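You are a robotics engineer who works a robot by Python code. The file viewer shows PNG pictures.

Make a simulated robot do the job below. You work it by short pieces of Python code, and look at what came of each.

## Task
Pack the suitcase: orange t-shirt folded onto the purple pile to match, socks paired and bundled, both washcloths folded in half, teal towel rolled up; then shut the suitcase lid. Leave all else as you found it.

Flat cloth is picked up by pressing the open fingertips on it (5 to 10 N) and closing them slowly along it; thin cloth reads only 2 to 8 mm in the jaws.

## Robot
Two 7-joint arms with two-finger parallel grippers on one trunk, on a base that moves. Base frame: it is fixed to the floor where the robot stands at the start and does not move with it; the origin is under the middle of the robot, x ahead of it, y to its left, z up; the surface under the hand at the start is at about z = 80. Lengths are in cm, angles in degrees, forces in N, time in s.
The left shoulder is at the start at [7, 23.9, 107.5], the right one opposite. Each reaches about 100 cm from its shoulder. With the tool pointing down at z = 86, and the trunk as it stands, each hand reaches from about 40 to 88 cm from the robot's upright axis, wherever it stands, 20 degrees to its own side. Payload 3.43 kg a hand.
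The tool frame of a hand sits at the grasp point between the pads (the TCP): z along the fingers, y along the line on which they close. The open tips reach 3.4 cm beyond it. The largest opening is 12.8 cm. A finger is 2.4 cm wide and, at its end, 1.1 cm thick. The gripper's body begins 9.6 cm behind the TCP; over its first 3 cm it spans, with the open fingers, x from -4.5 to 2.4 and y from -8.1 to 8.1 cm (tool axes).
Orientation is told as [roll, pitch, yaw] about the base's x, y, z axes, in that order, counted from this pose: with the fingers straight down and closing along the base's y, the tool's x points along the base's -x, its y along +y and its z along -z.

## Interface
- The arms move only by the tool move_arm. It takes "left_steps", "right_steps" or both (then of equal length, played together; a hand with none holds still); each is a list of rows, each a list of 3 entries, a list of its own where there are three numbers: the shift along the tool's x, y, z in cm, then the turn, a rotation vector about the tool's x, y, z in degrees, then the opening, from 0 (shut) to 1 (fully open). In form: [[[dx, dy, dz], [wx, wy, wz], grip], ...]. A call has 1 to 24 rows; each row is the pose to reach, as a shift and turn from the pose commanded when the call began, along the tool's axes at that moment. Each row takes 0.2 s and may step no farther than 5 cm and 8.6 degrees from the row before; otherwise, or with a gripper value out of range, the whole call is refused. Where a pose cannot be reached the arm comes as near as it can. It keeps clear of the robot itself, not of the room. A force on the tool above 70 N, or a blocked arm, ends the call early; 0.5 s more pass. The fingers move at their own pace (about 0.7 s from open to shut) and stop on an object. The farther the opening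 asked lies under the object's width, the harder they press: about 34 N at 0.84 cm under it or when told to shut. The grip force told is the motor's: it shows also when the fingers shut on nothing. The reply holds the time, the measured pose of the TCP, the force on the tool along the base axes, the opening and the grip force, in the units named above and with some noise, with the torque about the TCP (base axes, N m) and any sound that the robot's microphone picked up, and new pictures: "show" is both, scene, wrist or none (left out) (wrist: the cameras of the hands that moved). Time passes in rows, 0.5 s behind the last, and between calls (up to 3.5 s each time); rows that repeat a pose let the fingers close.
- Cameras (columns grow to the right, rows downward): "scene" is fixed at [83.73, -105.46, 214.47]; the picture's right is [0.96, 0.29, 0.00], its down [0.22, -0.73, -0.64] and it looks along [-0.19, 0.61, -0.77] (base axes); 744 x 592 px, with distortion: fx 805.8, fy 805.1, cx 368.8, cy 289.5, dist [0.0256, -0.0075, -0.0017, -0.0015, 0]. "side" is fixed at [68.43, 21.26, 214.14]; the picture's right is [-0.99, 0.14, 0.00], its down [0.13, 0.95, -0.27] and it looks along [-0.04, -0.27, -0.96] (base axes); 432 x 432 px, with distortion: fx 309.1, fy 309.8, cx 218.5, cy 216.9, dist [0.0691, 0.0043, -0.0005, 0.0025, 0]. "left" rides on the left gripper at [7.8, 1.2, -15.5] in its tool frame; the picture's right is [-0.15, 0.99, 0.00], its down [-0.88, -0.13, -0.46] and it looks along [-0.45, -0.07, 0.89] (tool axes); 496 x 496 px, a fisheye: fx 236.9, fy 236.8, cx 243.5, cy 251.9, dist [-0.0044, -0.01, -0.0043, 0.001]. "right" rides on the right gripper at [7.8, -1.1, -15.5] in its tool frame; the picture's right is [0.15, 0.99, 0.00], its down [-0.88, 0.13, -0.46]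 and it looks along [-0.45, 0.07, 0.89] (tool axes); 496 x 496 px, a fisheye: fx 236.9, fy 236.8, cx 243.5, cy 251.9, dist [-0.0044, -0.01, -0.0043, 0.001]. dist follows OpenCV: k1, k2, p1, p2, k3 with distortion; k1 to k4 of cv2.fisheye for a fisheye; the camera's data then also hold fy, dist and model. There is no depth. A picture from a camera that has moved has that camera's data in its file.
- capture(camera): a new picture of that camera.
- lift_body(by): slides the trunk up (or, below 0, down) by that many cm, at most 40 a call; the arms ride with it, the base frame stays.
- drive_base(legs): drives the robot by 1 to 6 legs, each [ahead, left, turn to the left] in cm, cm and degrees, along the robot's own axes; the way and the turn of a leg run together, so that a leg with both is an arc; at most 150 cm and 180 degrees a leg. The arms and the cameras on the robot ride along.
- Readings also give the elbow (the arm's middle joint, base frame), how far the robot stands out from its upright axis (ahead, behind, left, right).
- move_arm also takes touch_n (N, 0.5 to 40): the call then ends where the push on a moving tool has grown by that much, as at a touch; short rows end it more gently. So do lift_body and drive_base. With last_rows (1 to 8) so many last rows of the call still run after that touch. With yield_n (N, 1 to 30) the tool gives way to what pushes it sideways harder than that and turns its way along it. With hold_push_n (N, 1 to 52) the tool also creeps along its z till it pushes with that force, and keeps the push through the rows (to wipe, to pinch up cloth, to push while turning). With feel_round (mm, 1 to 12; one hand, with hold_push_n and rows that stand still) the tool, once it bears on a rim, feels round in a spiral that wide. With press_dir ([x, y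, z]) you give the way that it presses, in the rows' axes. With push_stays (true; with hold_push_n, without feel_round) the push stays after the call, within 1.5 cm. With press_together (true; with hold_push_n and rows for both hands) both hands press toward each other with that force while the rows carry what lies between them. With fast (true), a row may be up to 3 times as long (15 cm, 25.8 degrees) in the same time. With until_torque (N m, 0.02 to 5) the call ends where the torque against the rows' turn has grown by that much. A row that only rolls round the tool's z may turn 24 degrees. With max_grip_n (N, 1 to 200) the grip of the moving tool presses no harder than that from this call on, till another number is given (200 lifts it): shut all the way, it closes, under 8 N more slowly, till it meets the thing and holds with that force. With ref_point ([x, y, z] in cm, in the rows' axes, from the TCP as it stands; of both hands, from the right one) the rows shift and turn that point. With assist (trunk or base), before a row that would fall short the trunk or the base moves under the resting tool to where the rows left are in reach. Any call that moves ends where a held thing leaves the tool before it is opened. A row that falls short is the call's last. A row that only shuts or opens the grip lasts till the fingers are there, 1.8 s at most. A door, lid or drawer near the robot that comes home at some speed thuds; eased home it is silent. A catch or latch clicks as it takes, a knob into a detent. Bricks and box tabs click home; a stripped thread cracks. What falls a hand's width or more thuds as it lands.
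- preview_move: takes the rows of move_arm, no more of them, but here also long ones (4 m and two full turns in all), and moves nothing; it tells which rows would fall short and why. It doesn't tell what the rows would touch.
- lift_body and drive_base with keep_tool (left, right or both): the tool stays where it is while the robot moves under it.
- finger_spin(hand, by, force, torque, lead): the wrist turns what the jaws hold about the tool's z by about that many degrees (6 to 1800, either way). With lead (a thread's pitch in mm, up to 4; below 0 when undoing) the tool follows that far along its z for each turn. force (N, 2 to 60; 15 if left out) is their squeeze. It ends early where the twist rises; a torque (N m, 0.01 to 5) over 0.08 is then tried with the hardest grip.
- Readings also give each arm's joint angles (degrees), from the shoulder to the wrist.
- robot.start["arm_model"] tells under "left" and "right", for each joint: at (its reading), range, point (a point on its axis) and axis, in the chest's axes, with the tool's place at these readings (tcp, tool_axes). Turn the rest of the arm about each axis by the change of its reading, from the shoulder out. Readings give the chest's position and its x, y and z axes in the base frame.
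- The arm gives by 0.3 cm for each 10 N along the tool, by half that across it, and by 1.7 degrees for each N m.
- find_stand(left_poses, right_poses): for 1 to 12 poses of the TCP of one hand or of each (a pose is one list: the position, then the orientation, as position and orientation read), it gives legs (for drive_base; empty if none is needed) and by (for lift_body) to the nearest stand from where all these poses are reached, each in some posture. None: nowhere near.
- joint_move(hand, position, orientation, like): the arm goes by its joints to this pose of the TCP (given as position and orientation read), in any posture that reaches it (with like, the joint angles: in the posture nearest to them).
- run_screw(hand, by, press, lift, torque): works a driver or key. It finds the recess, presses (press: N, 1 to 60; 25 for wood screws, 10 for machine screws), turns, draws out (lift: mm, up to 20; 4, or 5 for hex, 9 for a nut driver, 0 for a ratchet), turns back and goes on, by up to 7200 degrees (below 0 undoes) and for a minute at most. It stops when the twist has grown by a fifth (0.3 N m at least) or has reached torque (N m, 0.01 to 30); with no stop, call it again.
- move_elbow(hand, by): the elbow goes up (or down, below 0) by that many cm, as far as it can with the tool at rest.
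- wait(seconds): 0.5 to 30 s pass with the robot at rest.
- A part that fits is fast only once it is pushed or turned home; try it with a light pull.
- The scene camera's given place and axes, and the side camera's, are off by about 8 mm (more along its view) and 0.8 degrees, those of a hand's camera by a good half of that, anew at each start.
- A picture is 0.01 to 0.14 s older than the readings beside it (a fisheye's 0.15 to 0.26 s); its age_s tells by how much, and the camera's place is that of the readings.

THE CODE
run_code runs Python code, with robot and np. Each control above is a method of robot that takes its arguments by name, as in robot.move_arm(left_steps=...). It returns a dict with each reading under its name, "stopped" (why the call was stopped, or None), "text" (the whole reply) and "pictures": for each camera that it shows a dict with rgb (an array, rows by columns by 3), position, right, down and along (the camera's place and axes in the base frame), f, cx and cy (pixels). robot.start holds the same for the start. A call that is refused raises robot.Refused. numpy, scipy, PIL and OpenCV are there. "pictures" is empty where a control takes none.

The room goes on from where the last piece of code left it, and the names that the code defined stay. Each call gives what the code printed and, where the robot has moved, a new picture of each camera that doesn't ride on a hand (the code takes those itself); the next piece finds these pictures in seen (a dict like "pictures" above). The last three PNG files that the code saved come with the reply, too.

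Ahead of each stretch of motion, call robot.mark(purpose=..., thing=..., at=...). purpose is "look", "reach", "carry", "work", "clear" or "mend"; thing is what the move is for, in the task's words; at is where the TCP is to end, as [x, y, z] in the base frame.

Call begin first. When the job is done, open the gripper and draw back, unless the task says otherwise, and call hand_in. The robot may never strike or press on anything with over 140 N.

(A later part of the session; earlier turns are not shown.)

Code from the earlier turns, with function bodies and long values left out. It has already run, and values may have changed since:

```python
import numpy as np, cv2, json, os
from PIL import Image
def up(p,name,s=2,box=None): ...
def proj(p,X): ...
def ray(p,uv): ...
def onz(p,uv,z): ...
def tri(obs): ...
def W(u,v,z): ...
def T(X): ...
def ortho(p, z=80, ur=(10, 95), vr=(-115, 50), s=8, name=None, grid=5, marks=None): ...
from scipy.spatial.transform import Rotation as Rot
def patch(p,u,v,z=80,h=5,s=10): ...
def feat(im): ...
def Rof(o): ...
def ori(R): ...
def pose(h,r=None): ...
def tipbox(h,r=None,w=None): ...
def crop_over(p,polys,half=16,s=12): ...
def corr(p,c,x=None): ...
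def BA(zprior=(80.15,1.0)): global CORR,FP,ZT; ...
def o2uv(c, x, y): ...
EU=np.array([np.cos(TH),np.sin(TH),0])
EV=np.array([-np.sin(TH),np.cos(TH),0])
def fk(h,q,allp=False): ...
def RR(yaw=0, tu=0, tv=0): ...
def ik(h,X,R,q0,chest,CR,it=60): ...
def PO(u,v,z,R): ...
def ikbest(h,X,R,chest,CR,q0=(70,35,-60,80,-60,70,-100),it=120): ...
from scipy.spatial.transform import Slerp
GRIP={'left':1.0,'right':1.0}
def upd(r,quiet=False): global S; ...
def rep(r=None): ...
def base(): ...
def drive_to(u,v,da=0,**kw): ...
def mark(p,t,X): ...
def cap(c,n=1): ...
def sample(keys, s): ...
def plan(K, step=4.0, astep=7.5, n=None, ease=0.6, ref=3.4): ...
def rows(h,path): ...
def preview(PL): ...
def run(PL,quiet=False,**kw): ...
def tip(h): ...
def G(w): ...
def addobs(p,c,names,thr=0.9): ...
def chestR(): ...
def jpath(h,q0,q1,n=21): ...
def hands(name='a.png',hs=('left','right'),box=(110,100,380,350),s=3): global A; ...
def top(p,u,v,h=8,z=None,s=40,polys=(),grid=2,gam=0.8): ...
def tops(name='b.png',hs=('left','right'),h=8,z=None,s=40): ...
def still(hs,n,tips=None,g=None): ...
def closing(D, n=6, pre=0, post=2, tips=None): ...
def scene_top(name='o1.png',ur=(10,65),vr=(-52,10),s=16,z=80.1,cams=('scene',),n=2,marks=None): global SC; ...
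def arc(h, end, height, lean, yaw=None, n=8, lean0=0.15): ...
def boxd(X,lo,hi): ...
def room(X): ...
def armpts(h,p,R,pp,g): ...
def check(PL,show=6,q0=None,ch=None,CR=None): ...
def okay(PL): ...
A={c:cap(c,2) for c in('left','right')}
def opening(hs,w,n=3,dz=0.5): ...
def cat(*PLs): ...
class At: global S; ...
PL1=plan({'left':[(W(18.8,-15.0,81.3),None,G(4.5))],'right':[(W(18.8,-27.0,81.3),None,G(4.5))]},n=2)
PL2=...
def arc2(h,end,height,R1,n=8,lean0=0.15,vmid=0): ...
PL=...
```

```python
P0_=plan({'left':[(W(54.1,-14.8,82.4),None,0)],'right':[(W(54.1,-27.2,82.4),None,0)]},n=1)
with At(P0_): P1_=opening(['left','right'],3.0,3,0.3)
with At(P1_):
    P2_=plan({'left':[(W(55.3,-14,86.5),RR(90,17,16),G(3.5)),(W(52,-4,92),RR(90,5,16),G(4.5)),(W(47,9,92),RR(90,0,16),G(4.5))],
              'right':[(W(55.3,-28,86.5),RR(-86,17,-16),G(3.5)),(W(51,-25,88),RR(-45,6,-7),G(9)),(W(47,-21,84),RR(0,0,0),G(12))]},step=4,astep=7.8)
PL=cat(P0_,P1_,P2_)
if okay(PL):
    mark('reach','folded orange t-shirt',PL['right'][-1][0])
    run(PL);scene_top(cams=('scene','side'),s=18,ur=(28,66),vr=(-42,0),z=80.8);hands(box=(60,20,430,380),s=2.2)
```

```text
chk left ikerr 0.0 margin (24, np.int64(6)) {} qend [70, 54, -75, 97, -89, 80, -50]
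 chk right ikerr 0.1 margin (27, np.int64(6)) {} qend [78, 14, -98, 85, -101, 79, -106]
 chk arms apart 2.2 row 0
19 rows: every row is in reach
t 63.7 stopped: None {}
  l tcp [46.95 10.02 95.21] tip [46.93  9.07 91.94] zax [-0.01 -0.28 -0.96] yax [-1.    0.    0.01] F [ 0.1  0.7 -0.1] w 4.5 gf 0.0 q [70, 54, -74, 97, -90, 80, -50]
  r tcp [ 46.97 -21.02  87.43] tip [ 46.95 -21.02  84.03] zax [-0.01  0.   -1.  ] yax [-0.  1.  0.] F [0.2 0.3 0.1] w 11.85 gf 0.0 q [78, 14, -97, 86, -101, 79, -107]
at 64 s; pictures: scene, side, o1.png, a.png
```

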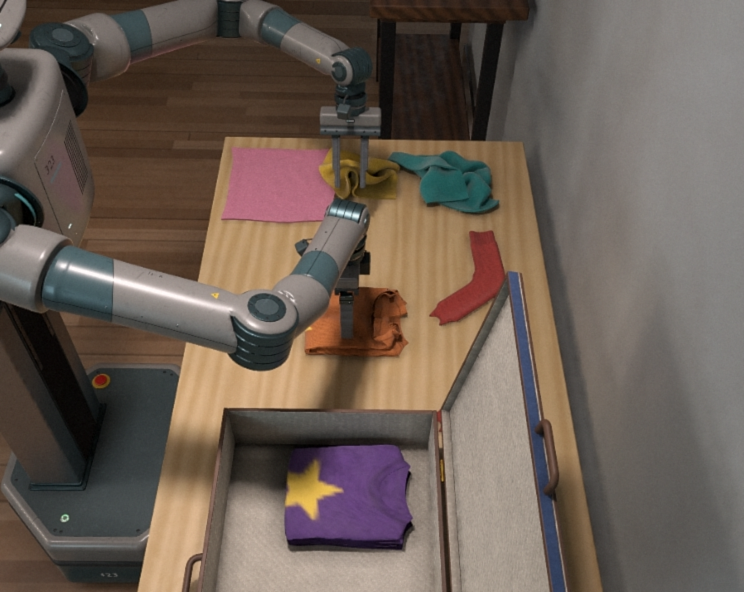

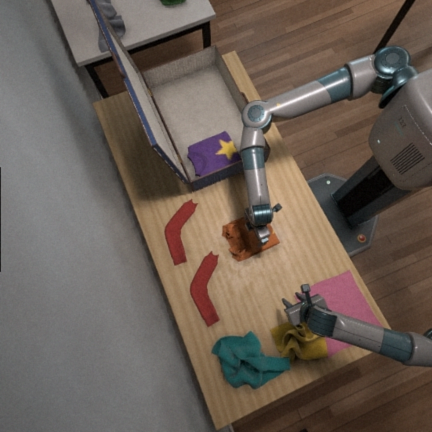

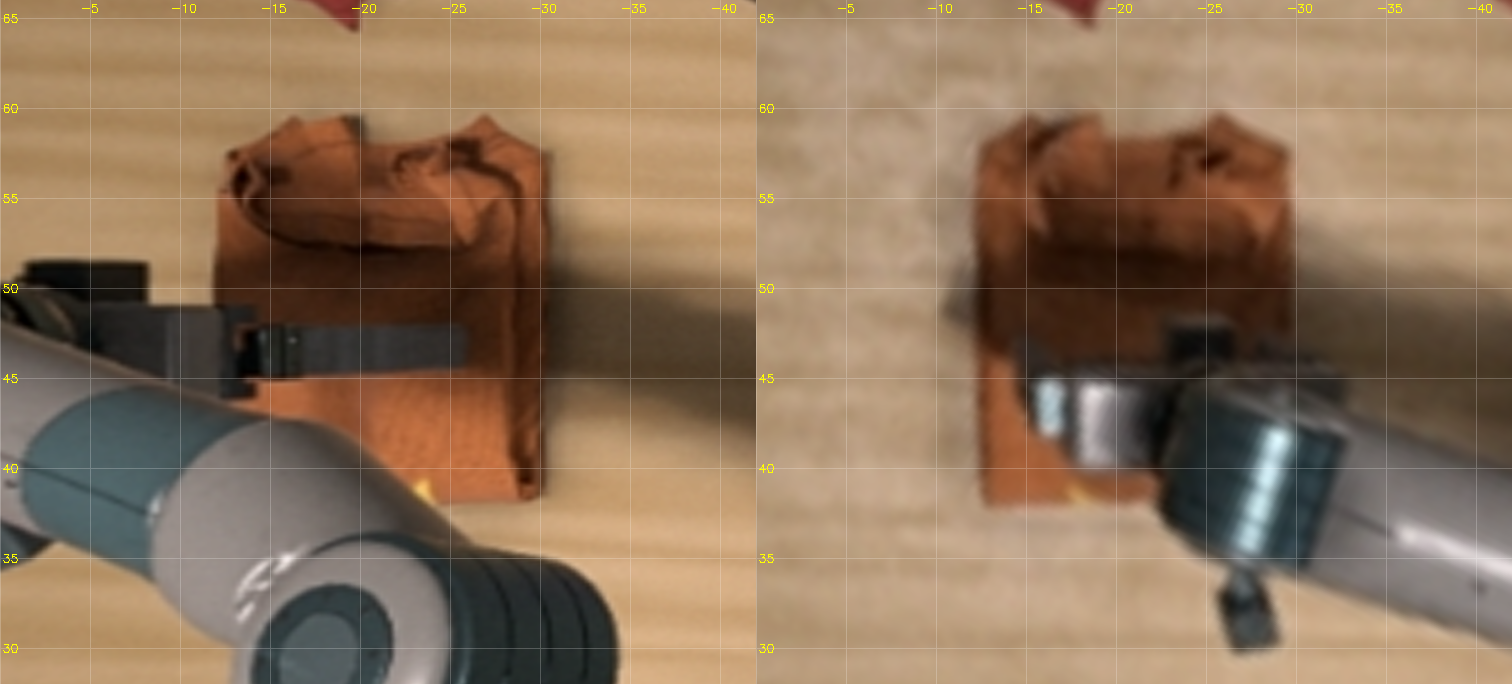

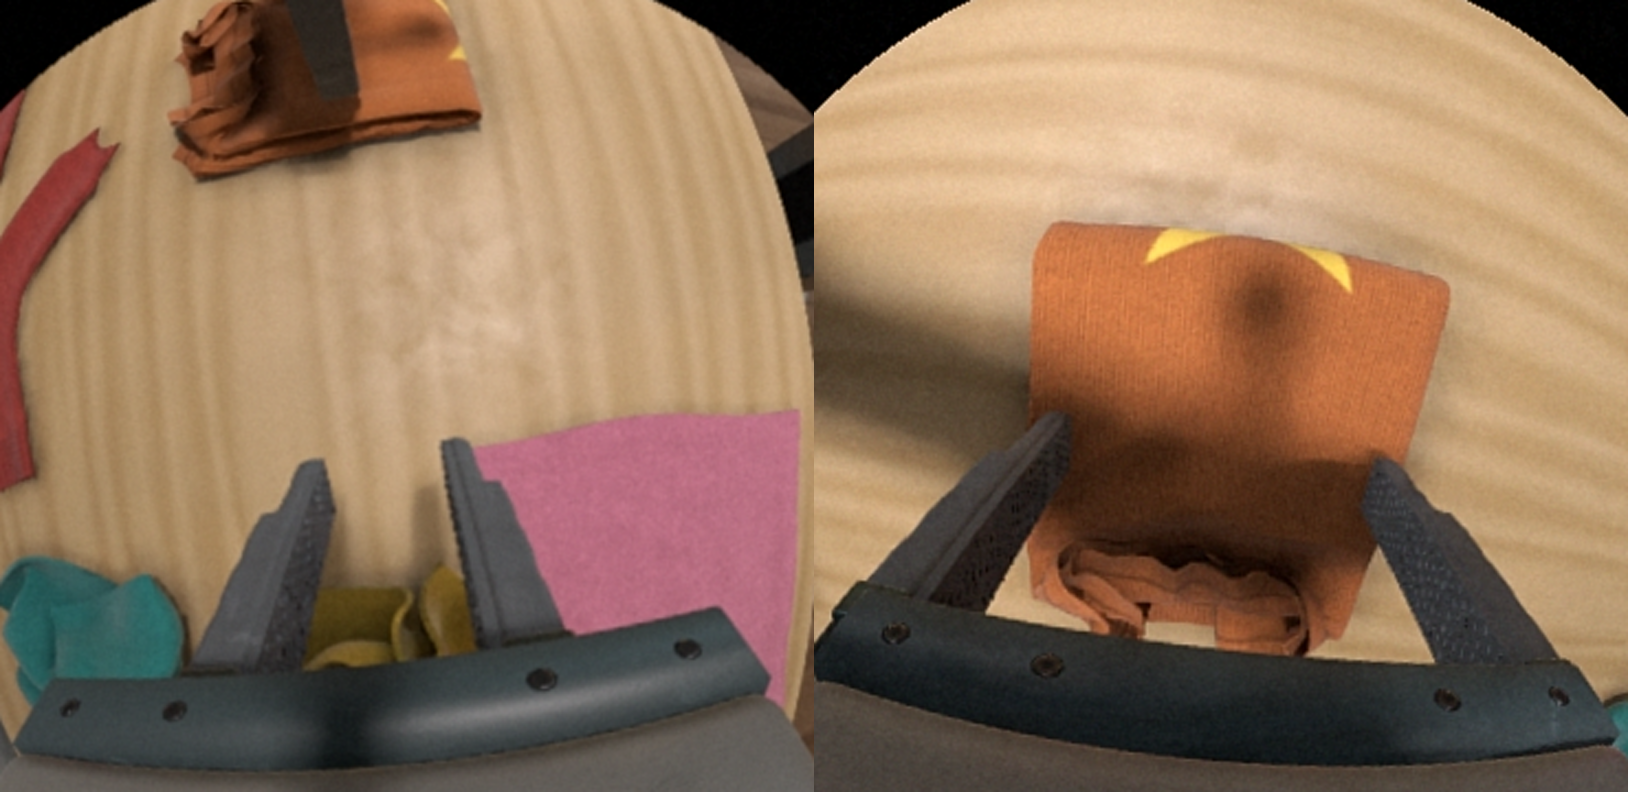

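```python
mark('work','turn the folded orange t-shirt round on the table',W(44,-21,84.3))
PL=plan({'right':[(W(48,-21,81.6),None,None)]},n=2)
run(cat(PL,{'right':[PL['right'][-1]]*3}),hold_push_n=4)
z=tip('right')[2]
PL=plan({'right':[(W(44,-21,z),RR(-55),None)]},astep=6)
if okay(PL):
    run(PL,hold_push_n=4);scene_top(cams=('scene','side'),s=18,ur=(24,62),vr=(-42,0),z=80.8);hands(box=(60,20,430,380),s=2.2)
```

```text
t 65.2 stopped: None {}
  l tcp [47.   10.   95.19] tip [46.98  9.05 91.93] zax [-0.01 -0.28 -0.96] yax [-1.    0.    0.01] F [0.2 0.8 0. ] w 4.5 gf 0.1 q [70, 54, -74, 97, -90, 80, -50]
  r tcp [ 48.04 -20.99  84.62] tip [ 48.02 -20.99  81.22] zax [-0.01 -0.   -1.  ] yax [-0.  1.  0.] F [-0.1  1.   2.9] w 11.84 gf 0.0 q [76, 13, -98, 81, -102, 77, -109]
 chk right ikerr 0.0 margin (34, np.int64(6)) {} qend [72, 15, -94, 89, -107, 81, -48]
11 rows: every row is in reach
t 68.3 stopped: None {}
  l tcp [47.01 10.   95.2 ] tip [47.    9.05 91.94] zax [-0.01 -0.28 -0.96] yax [-1.    0.    0.01] F [0.3 0.7 0.1] w 4.5 gf 0.1 q [70, 54, -74, 97, -90, 80, -50]
  r tcp [ 44.03 -20.99  84.45] tip [ 44.03 -20.99  81.05] zax [ 0.  0. -1.] yax [0.82 0.57 0.  ] F [1.4 0.7 3. ] w 11.84 gf 0.1 q [72, 15, -94, 90, -107, 81, -48]
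at 69 s; pictures: scene, side, o1.png, a.png
```

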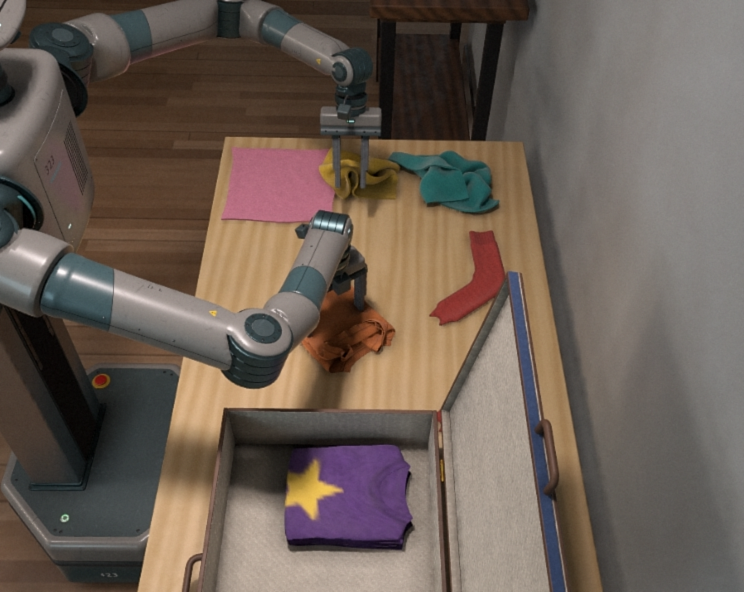

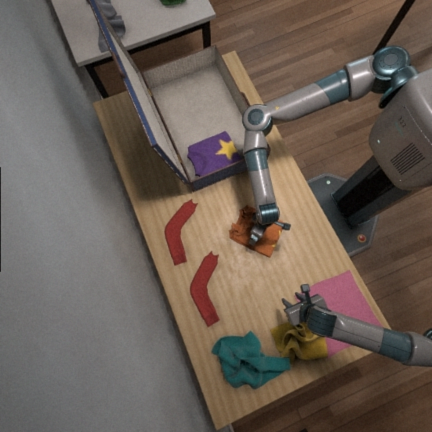

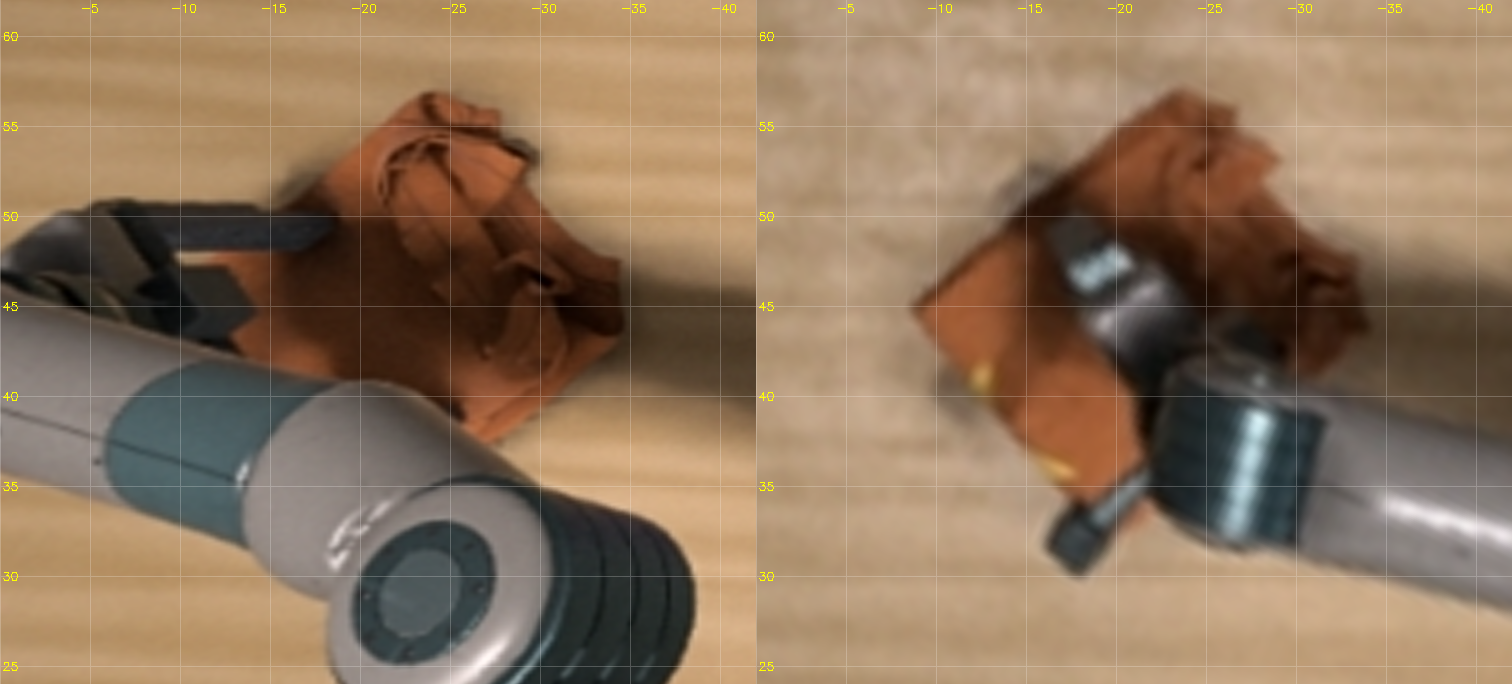

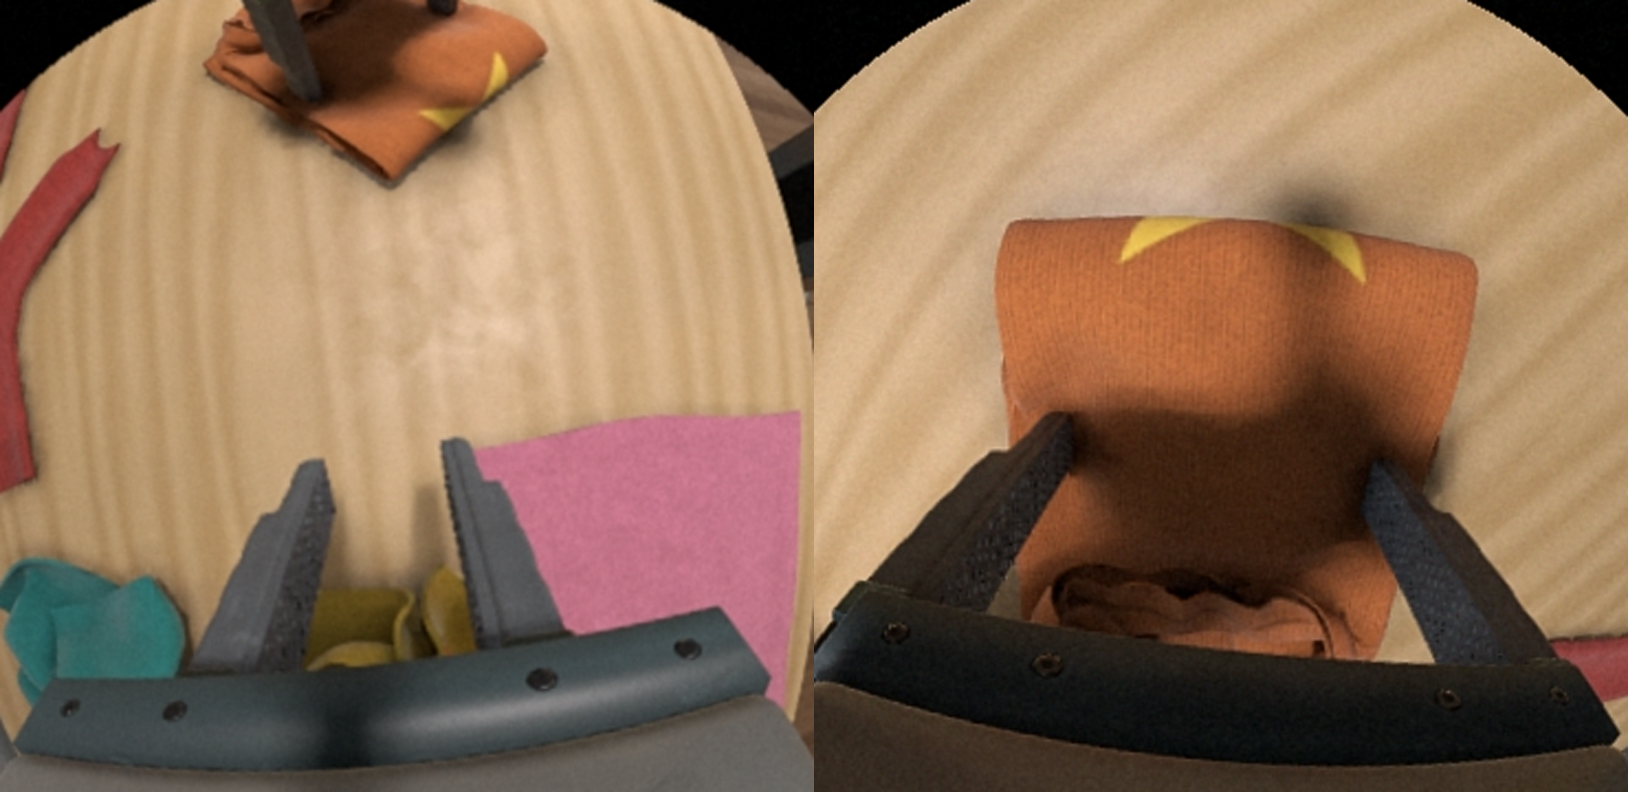

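```python
z=tip('right')[2]
PL=plan({'right':[(W(41,-21,z),RR(-120),None),(W(39,-21,z),RR(-182),None)]},astep=7)
if okay(PL):
    mark('work','turn the folded orange t-shirt round on the table',PL['right'][-1][0])
    run(PL,hold_push_n=4);scene_top(cams=('scene','side'),s=18,ur=(20,58),vr=(-42,0),z=80.8);hands(box=(60,20,430,380),s=2.2)
```

```text
chk right ikerr 0.0 margin (20, np.int64(6)) {} qend [60, 16, -80, 99, -119, 95, 81]
20 rows: every row is in reach
t 73.1 stopped: None {}
  l tcp [47.01 10.   95.21] tip [47.    9.05 91.95] zax [-0.01 -0.28 -0.96] yax [-1.    0.    0.01] F [ 0.1  0.5 -0.1] w 4.5 gf 0.1 q [70, 54, -74, 96, -90, 80, -50]
  r tcp [ 38.95 -20.99  84.42] tip [ 38.96 -21.    81.02] zax [ 0. -0. -1.] yax [-0.04 -1.    0.  ] F [0.8 0.1 3.3] w 11.82 gf 0.0 q [59, 16, -79, 100, -119, 96, 81]
at 73 s; pictures: scene, side, o1.png, a.png
```

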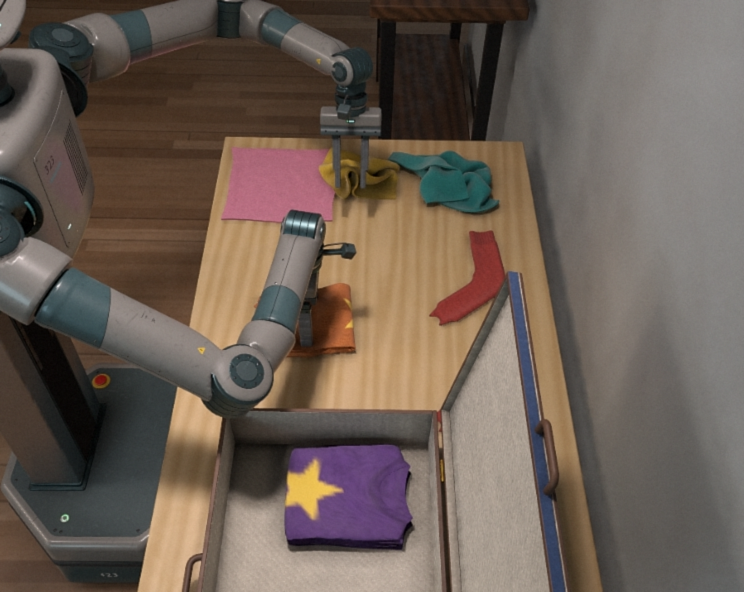

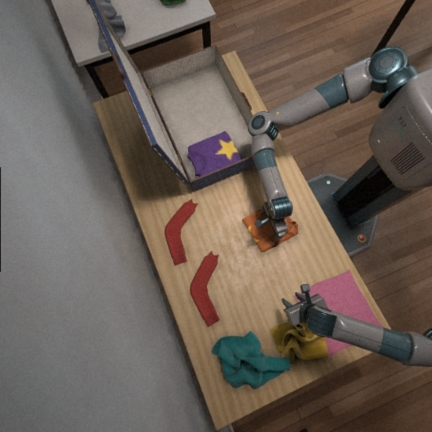

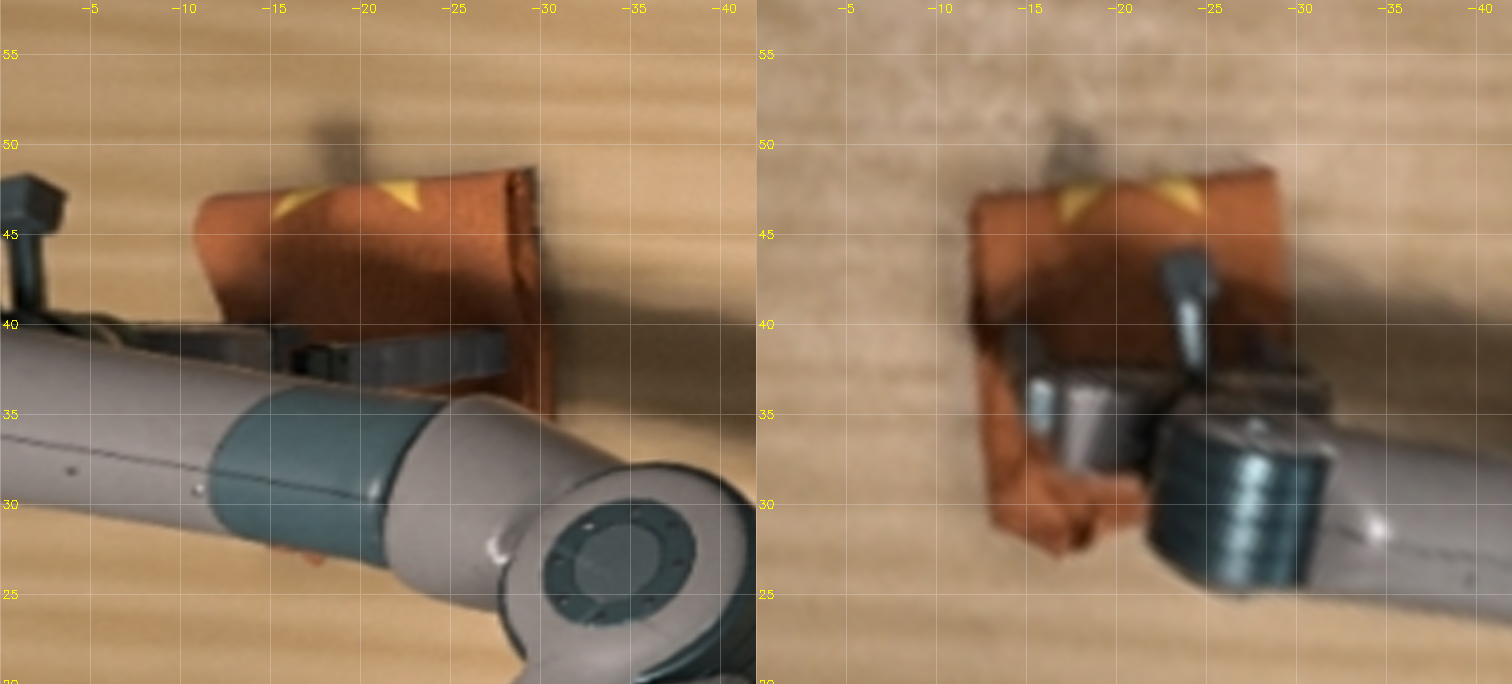

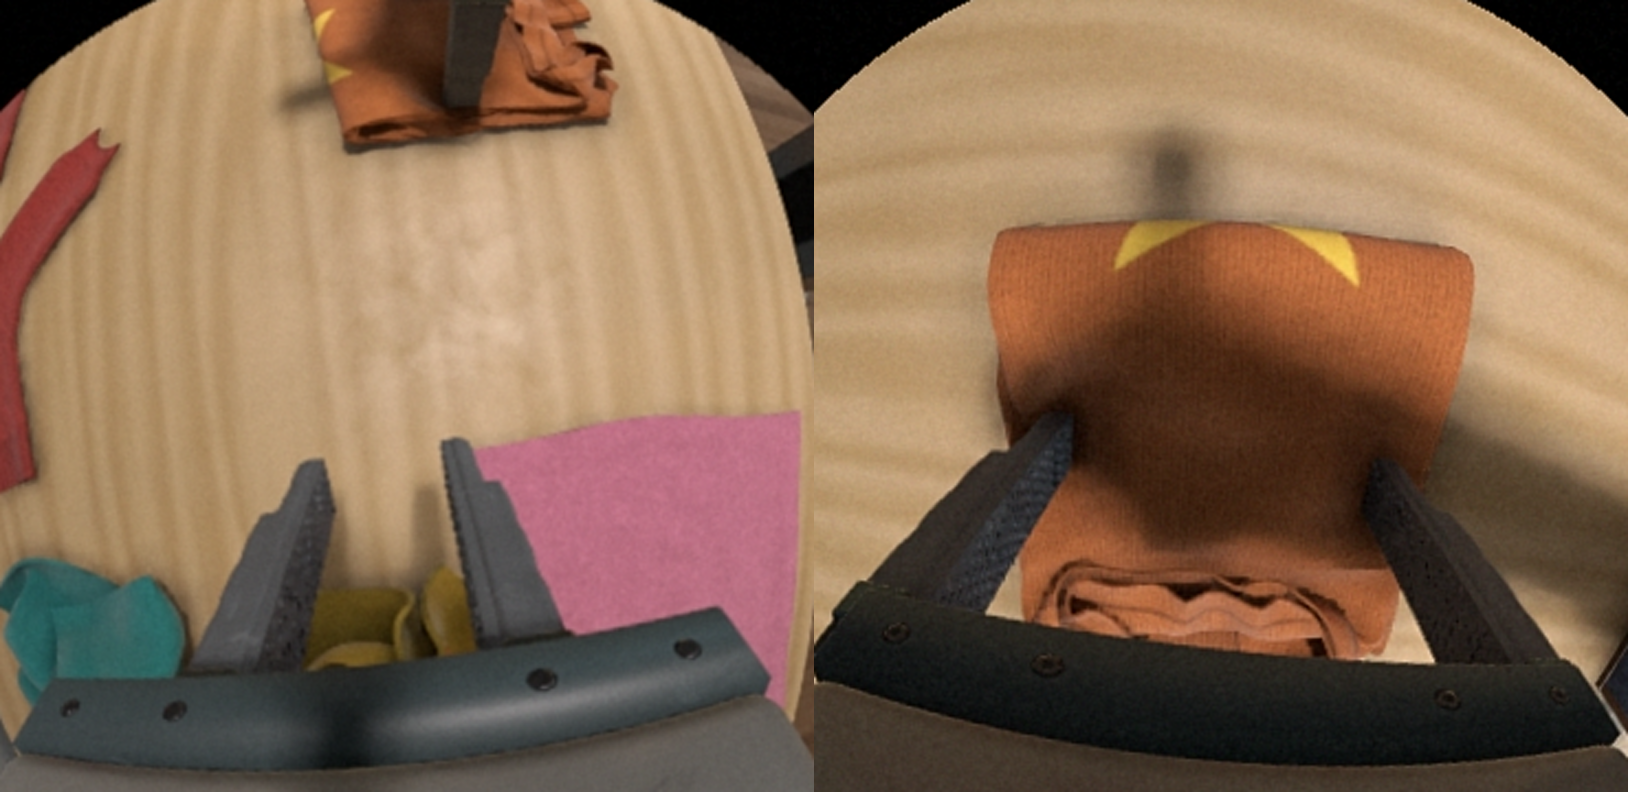

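```python
PL=plan({'left':[(W(47,8,91.5),None,None),(W(46.5,-2,89),RR(93,0,16),G(4.6)),(W(45.6,-14.6,84),RR(95,0,16),G(4.6))],
         'right':[(W(39,-21.3,84.5),RR(-180),None),(W(43,-26,86),RR(-130,0,-10),G(7)),(W(46.7,-27,84),RR(-85,0,-16),G(4.6))]},step=4,astep=7.8)
if okay(PL):
    mark('reach','folded orange t-shirt, fold edge',PL['right'][-1][0])
    run(PL);hands(box=(60,20,430,380),s=2.2)
    Image.fromarray(np.hstack([top(A[c],44,-21,12,81.2,33,tipbox('left')+tipbox('right')) for c in('left','right')])).save('b.png')
```

```text
chk left ikerr 0.0 margin (35, np.int64(6)) {} qend [65, 30, -80, 96, -105, 75, -21]
 chk right ikerr 0.0 margin (18, np.int64(6)) {} qend [66, 30, -80, 94, -104, 74, -33]
 chk arms apart 2.5 row 14
15 rows: every row is in reach
t 77.4 stopped: None {}
  l tcp [ 45.66 -13.68  87.25] tip [ 45.67 -14.61  83.98] zax [ 0.   -0.27 -0.96] yax [-1.   -0.09  0.02] F [-0.1  0.7 -0.2] w 4.5 gf 0.0 q [65, 30, -80, 97, -105, 75, -21]
  r tcp [ 46.76 -27.96  87.  ] tip [ 46.74 -27.    83.74] zax [-0.    0.28 -0.96] yax [1.   0.08 0.02] F [-0.   1.  -0.4] w 4.77 gf 0.1 q [65, 30, -80, 94, -104, 74, -33]
at 77 s; pictures: scene, side, a.png, b.png
```

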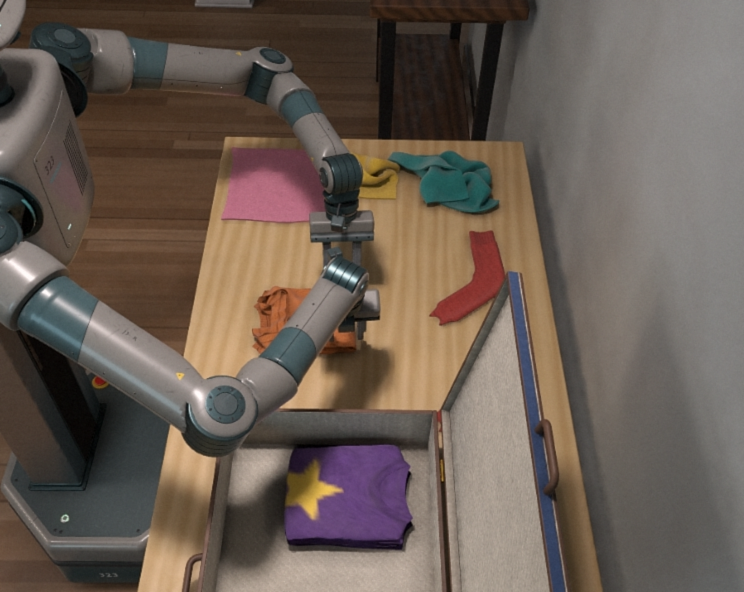

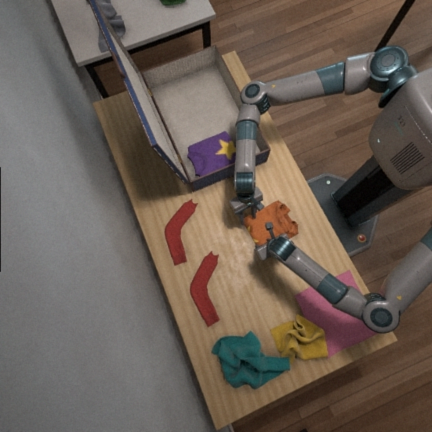

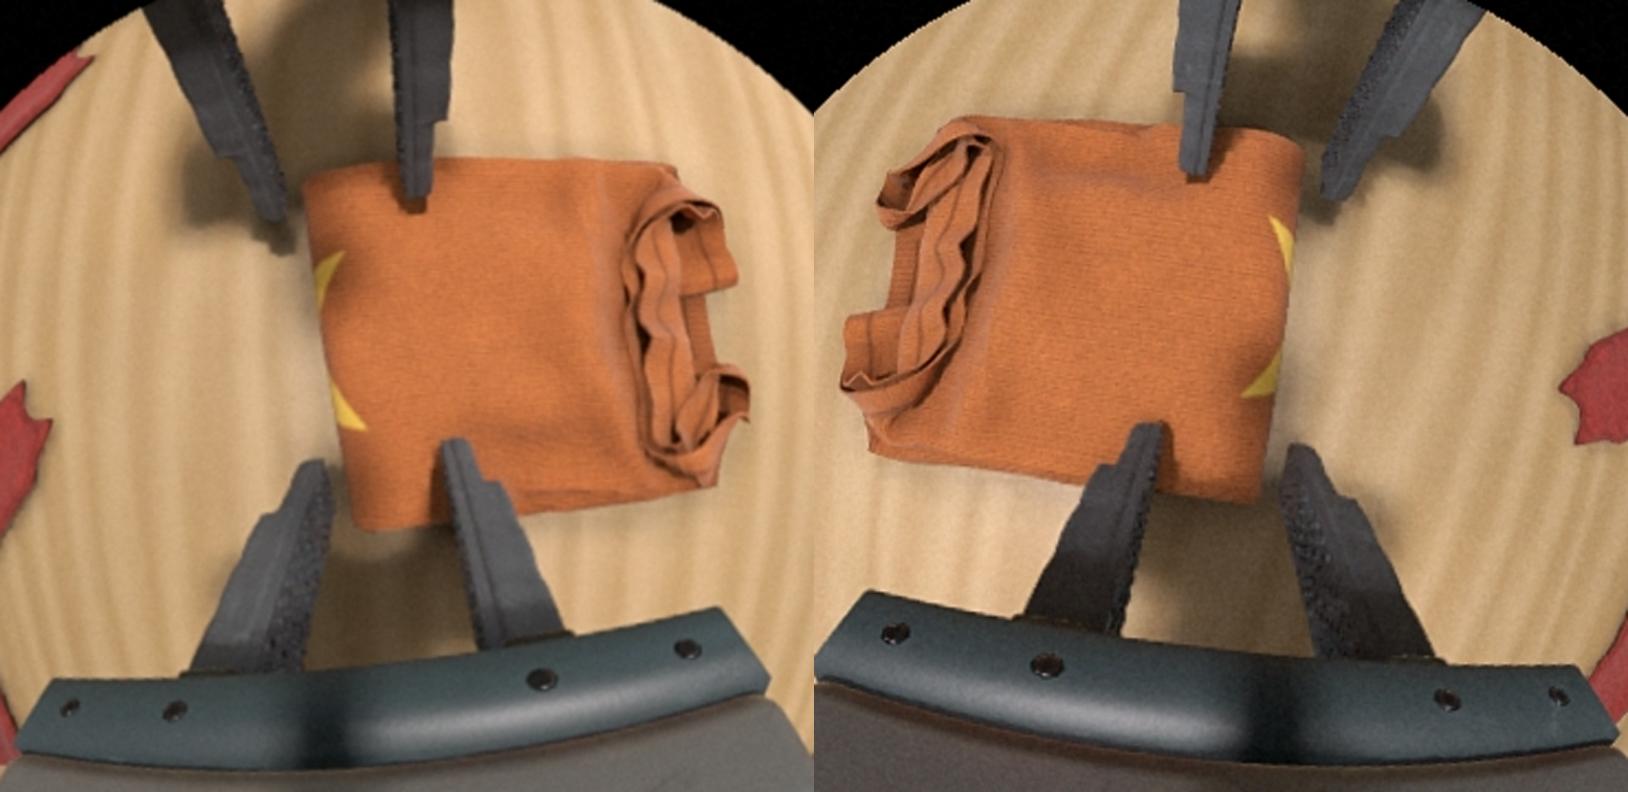

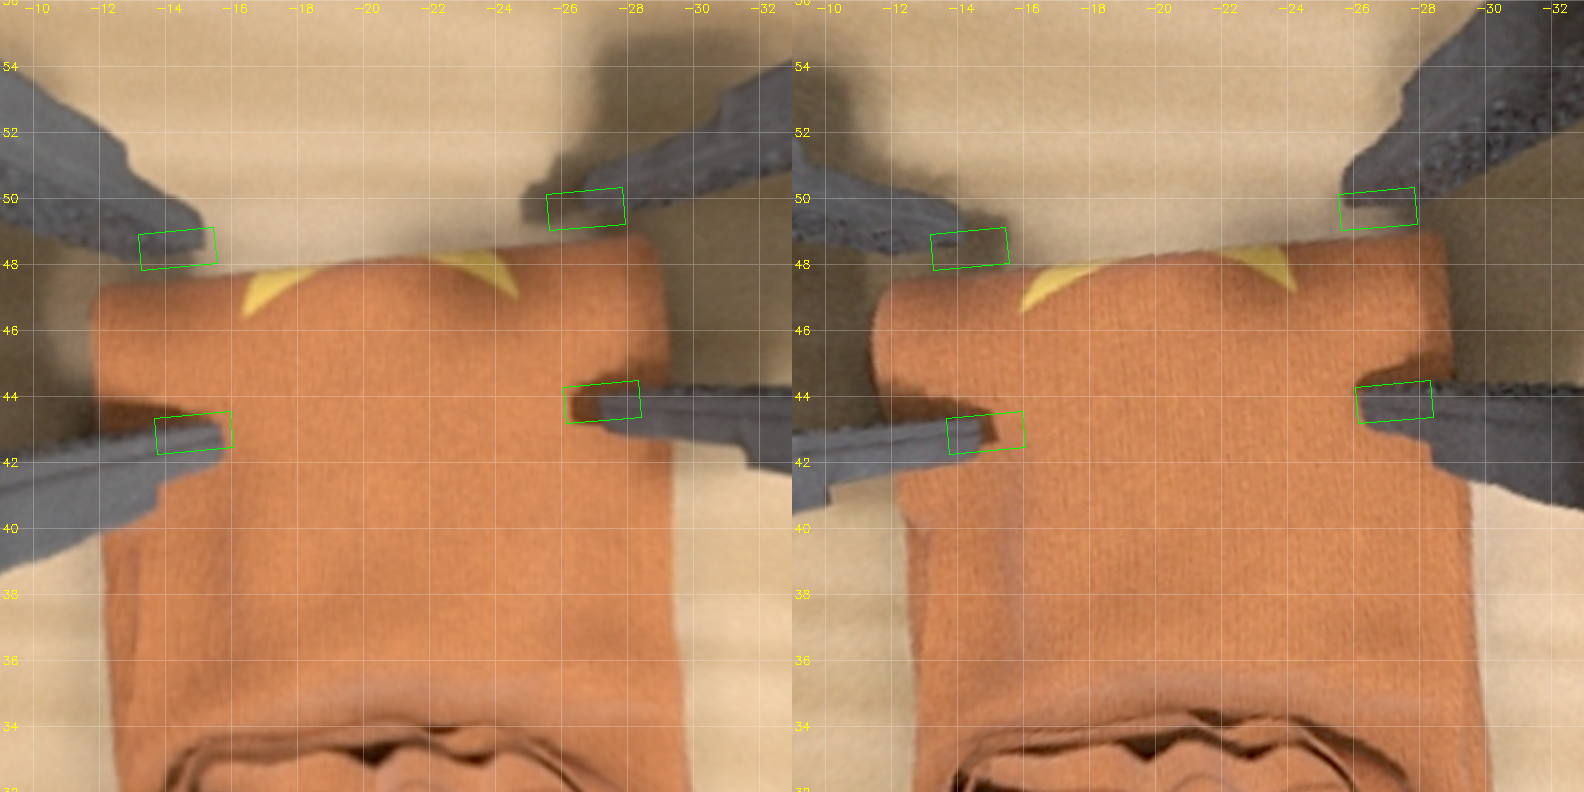

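```python
GRIP['left']=G(4.5);GRIP['right']=G(4.77)
mark('work','pinch the fold edge of the orange t-shirt',W(45,-27.6,84.6))
PL1=plan({'left':[(W(46.0,-14.5,81.9),None,None)],'right':[(W(47.15,-26.7,81.9),None,None)]},n=2)
d=-(EU*np.cos(.087)+EV*np.sin(.087))
with At(PL1): PL2=closing({'left':d*0.8,'right':d*0.8},n=8,pre=4,post=3)
run(cat(PL1,PL2),hold_push_n=4.5);hands(box=(60,20,430,380),s=2.2)
```

```text
t 81.1 stopped: None {}
  l tcp [ 44.36 -13.95  84.48] tip [ 44.37 -14.9   81.21] zax [ 0.   -0.28 -0.96] yax [-1.   -0.09  0.02] F [2.1 0.1 5. ] w 0.88 gf 9.7 q [63, 30, -81, 97, -107, 73, -20]
  r tcp [ 45.45 -27.41  84.43] tip [ 45.45 -26.45  81.17] zax [ 0.    0.28 -0.96] yax [1.   0.08 0.03] F [2.1 1.  5.7] w 0.76 gf 30.7 q [63, 29, -81, 95, -107, 72, -32]
at 81 s; pictures: scene, side, a.png
```

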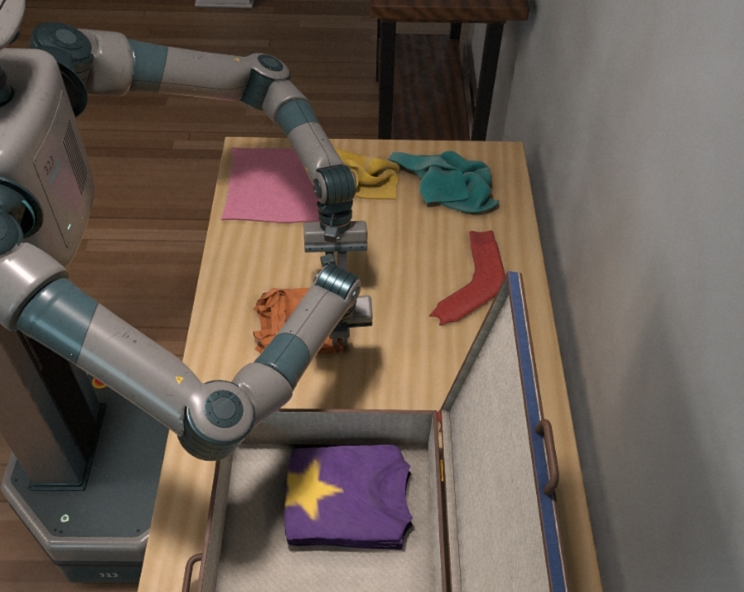

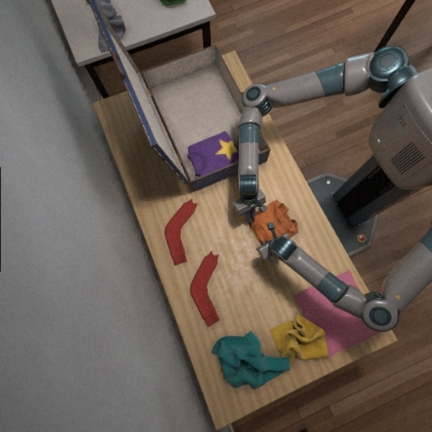

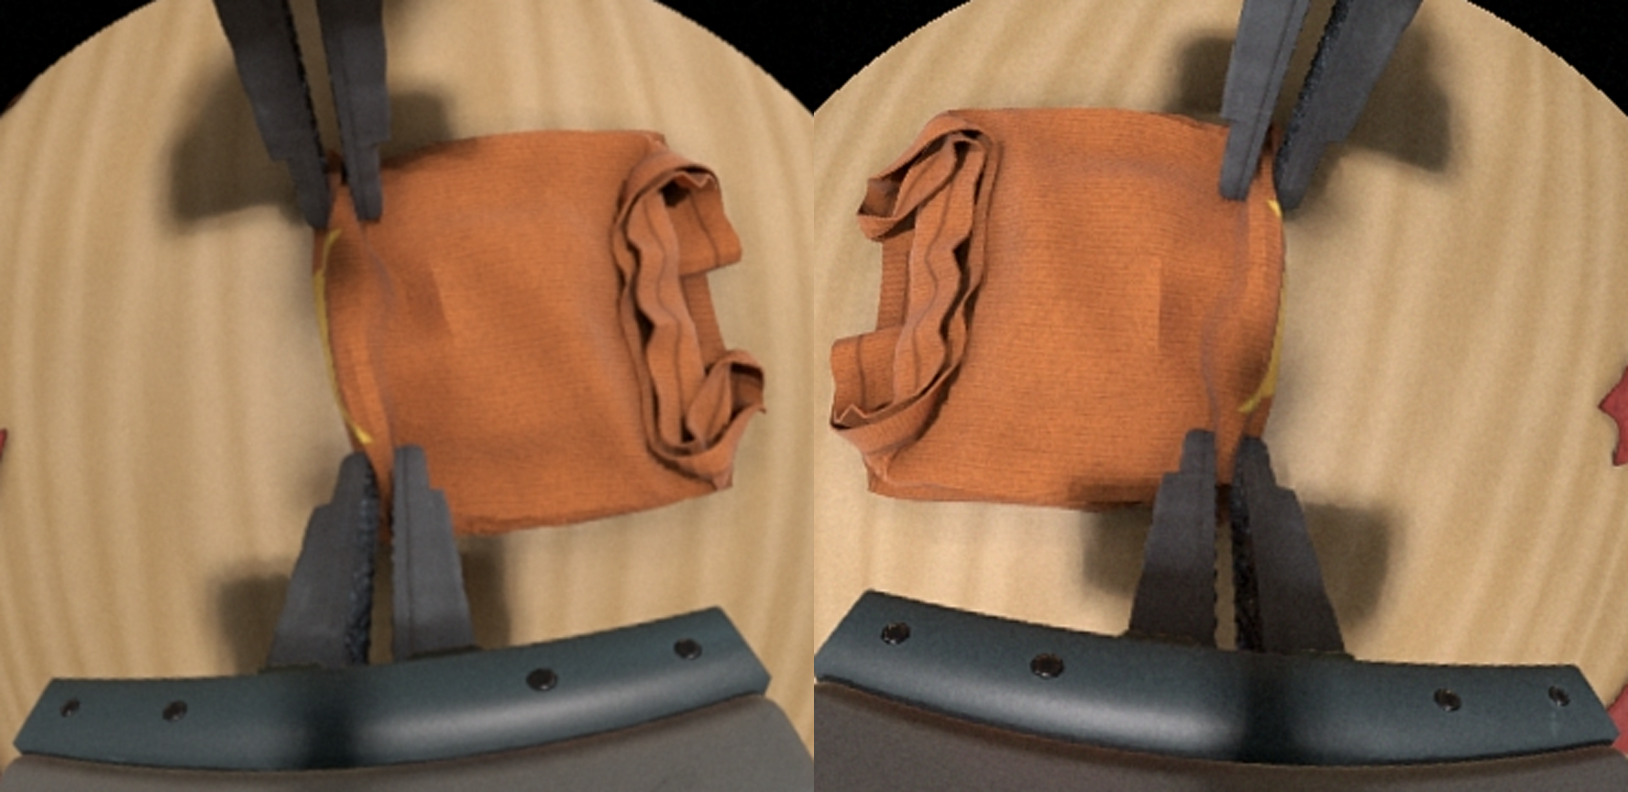

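```python
PL=plan({'left':[(W(43.5,-14.85,88),RR(93,0,16),None),(W(42,-14.8,102),RR(90,-6,16),None),(W(46,-14.8,116),RR(90,-14,16),None)],
         'right':[(W(44.2,-26.5,88),RR(-87,0,-16),None),(W(42,-26.6,102),RR(-90,-6,-16),None),(W(46,-26.6,116),RR(-90,-14,-16),None)]},step=2.6)
if okay(PL):
    mark('carry','folded orange t-shirt',PL['right'][-1][0])
    run(PL);hands(box=(60,20,430,380),s=2.2)
```

```text
chk left ikerr 0.0 margin (23, np.int64(6)) {} qend [91, 32, -69, 110, -92, 92, -12]
 chk right ikerr 0.0 margin (23, np.int64(6)) {} qend [90, 31, -68, 110, -93, 92, -12]
 chk arms apart 1.6 row 15
16 rows: every row is in reach
t 85.0 stopped: None {}
  l tcp [ 45.15 -14.03 119.02] tip [ 45.98 -14.96 115.85] zax [ 0.24 -0.27 -0.93] yax [-0.97 -0.03 -0.24] F [ 0.3 -0.5 -0.6] w 0.81 gf 6.8 q [91, 32, -68, 111, -93, 92, -11]
  r tcp [ 45.21 -27.53 118.91] tip [ 45.99 -26.61 115.73] zax [ 0.23  0.27 -0.93] yax [ 0.97 -0.03  0.23] F [ 0.4  0.3 -0.7] w 0.73 gf 30.1 q [90, 31, -67, 111, -93, 93, -11]
at 86 s; pictures: scene, side, a.png
```

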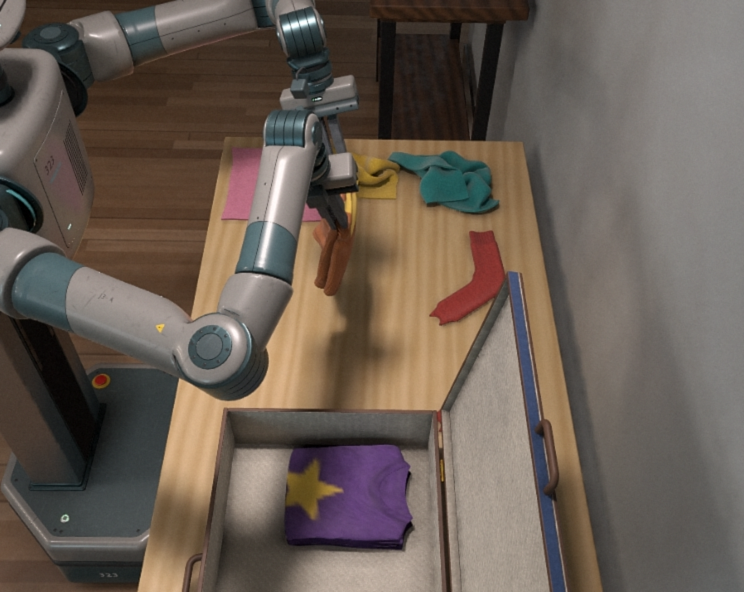

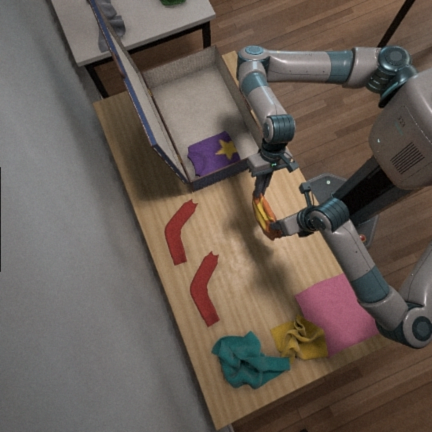

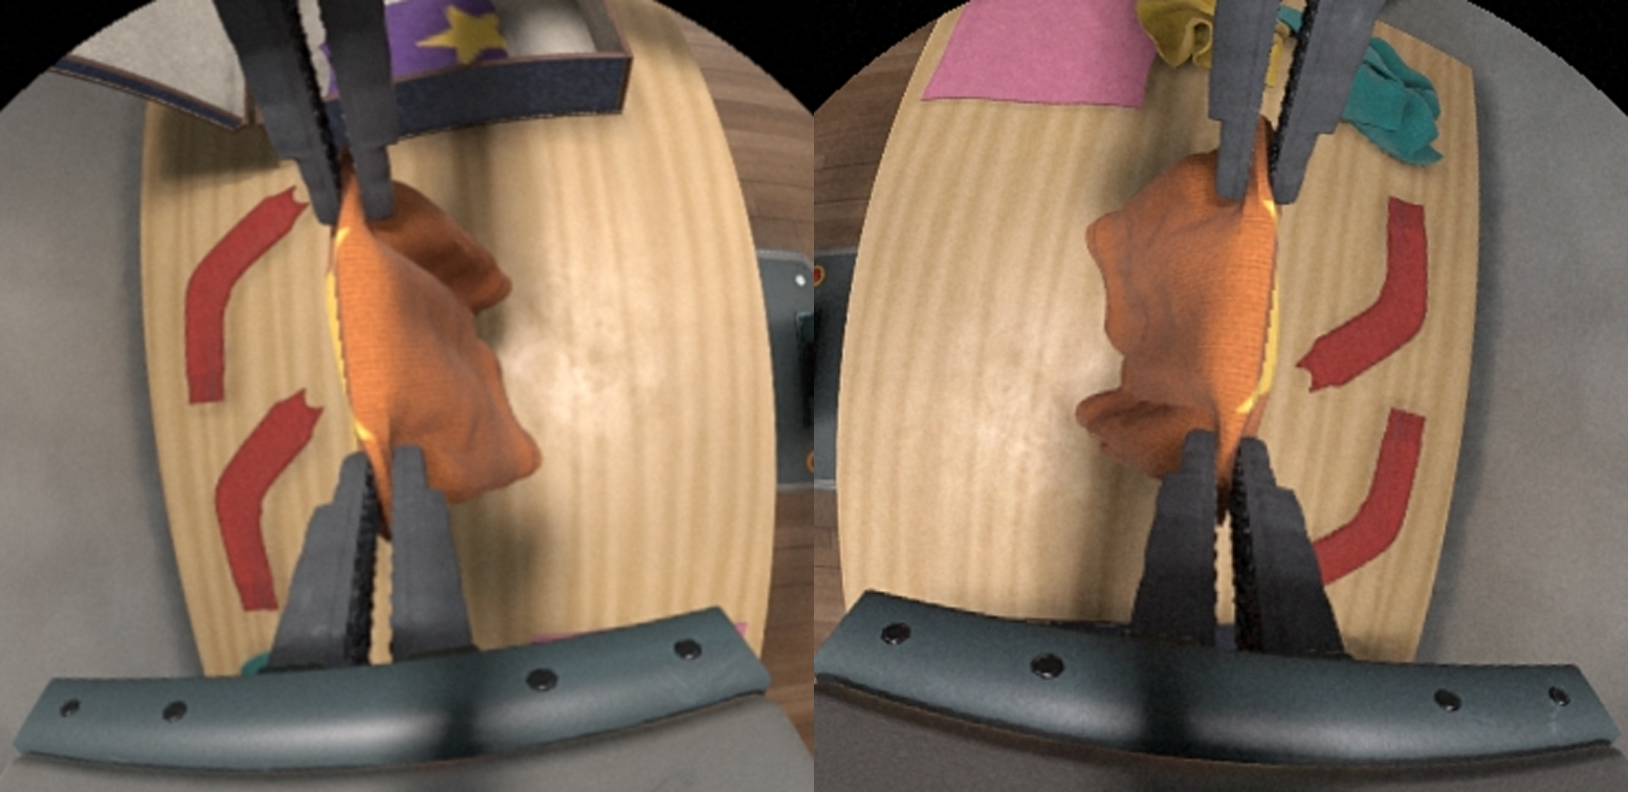

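```python
SC={c:cap(c,3) for c in('scene','side')}
def zoom(p,X,half,s):
    c=proj(p,X);im=cv2.getRectSubPix(p['rgb'],(2*half,2*half),(float(c[0]),float(c[1])))
    return (255*(cv2.resize(im,None,fx=s,fy=s,interpolation=cv2.INTER_CUBIC)/255.)**0.8).astype(np.uint8)
def zooms(X,name='a.png',n=2,hs=60):
    global SC
    SC={c:cap(c,n) for c in('scene','side')}
    Image.fromarray(np.hstack([zoom(SC['scene'],X,hs,360/hs),zoom(SC['side'],X,hs//2,720/hs)])).save(name)
zooms(W(45,-21,106))
for z in(92,96,100):print(z,proj(SC['scene'],W(46,-29,z)).round(),proj(SC['scene'],W(46,-12,z)).round())
```

```text
92 [341. 316.] [344. 252.]
96 [341. 304.] [343. 239.]
100 [341. 290.] [343. 226.]
at 86 s; pictures: a.png
```

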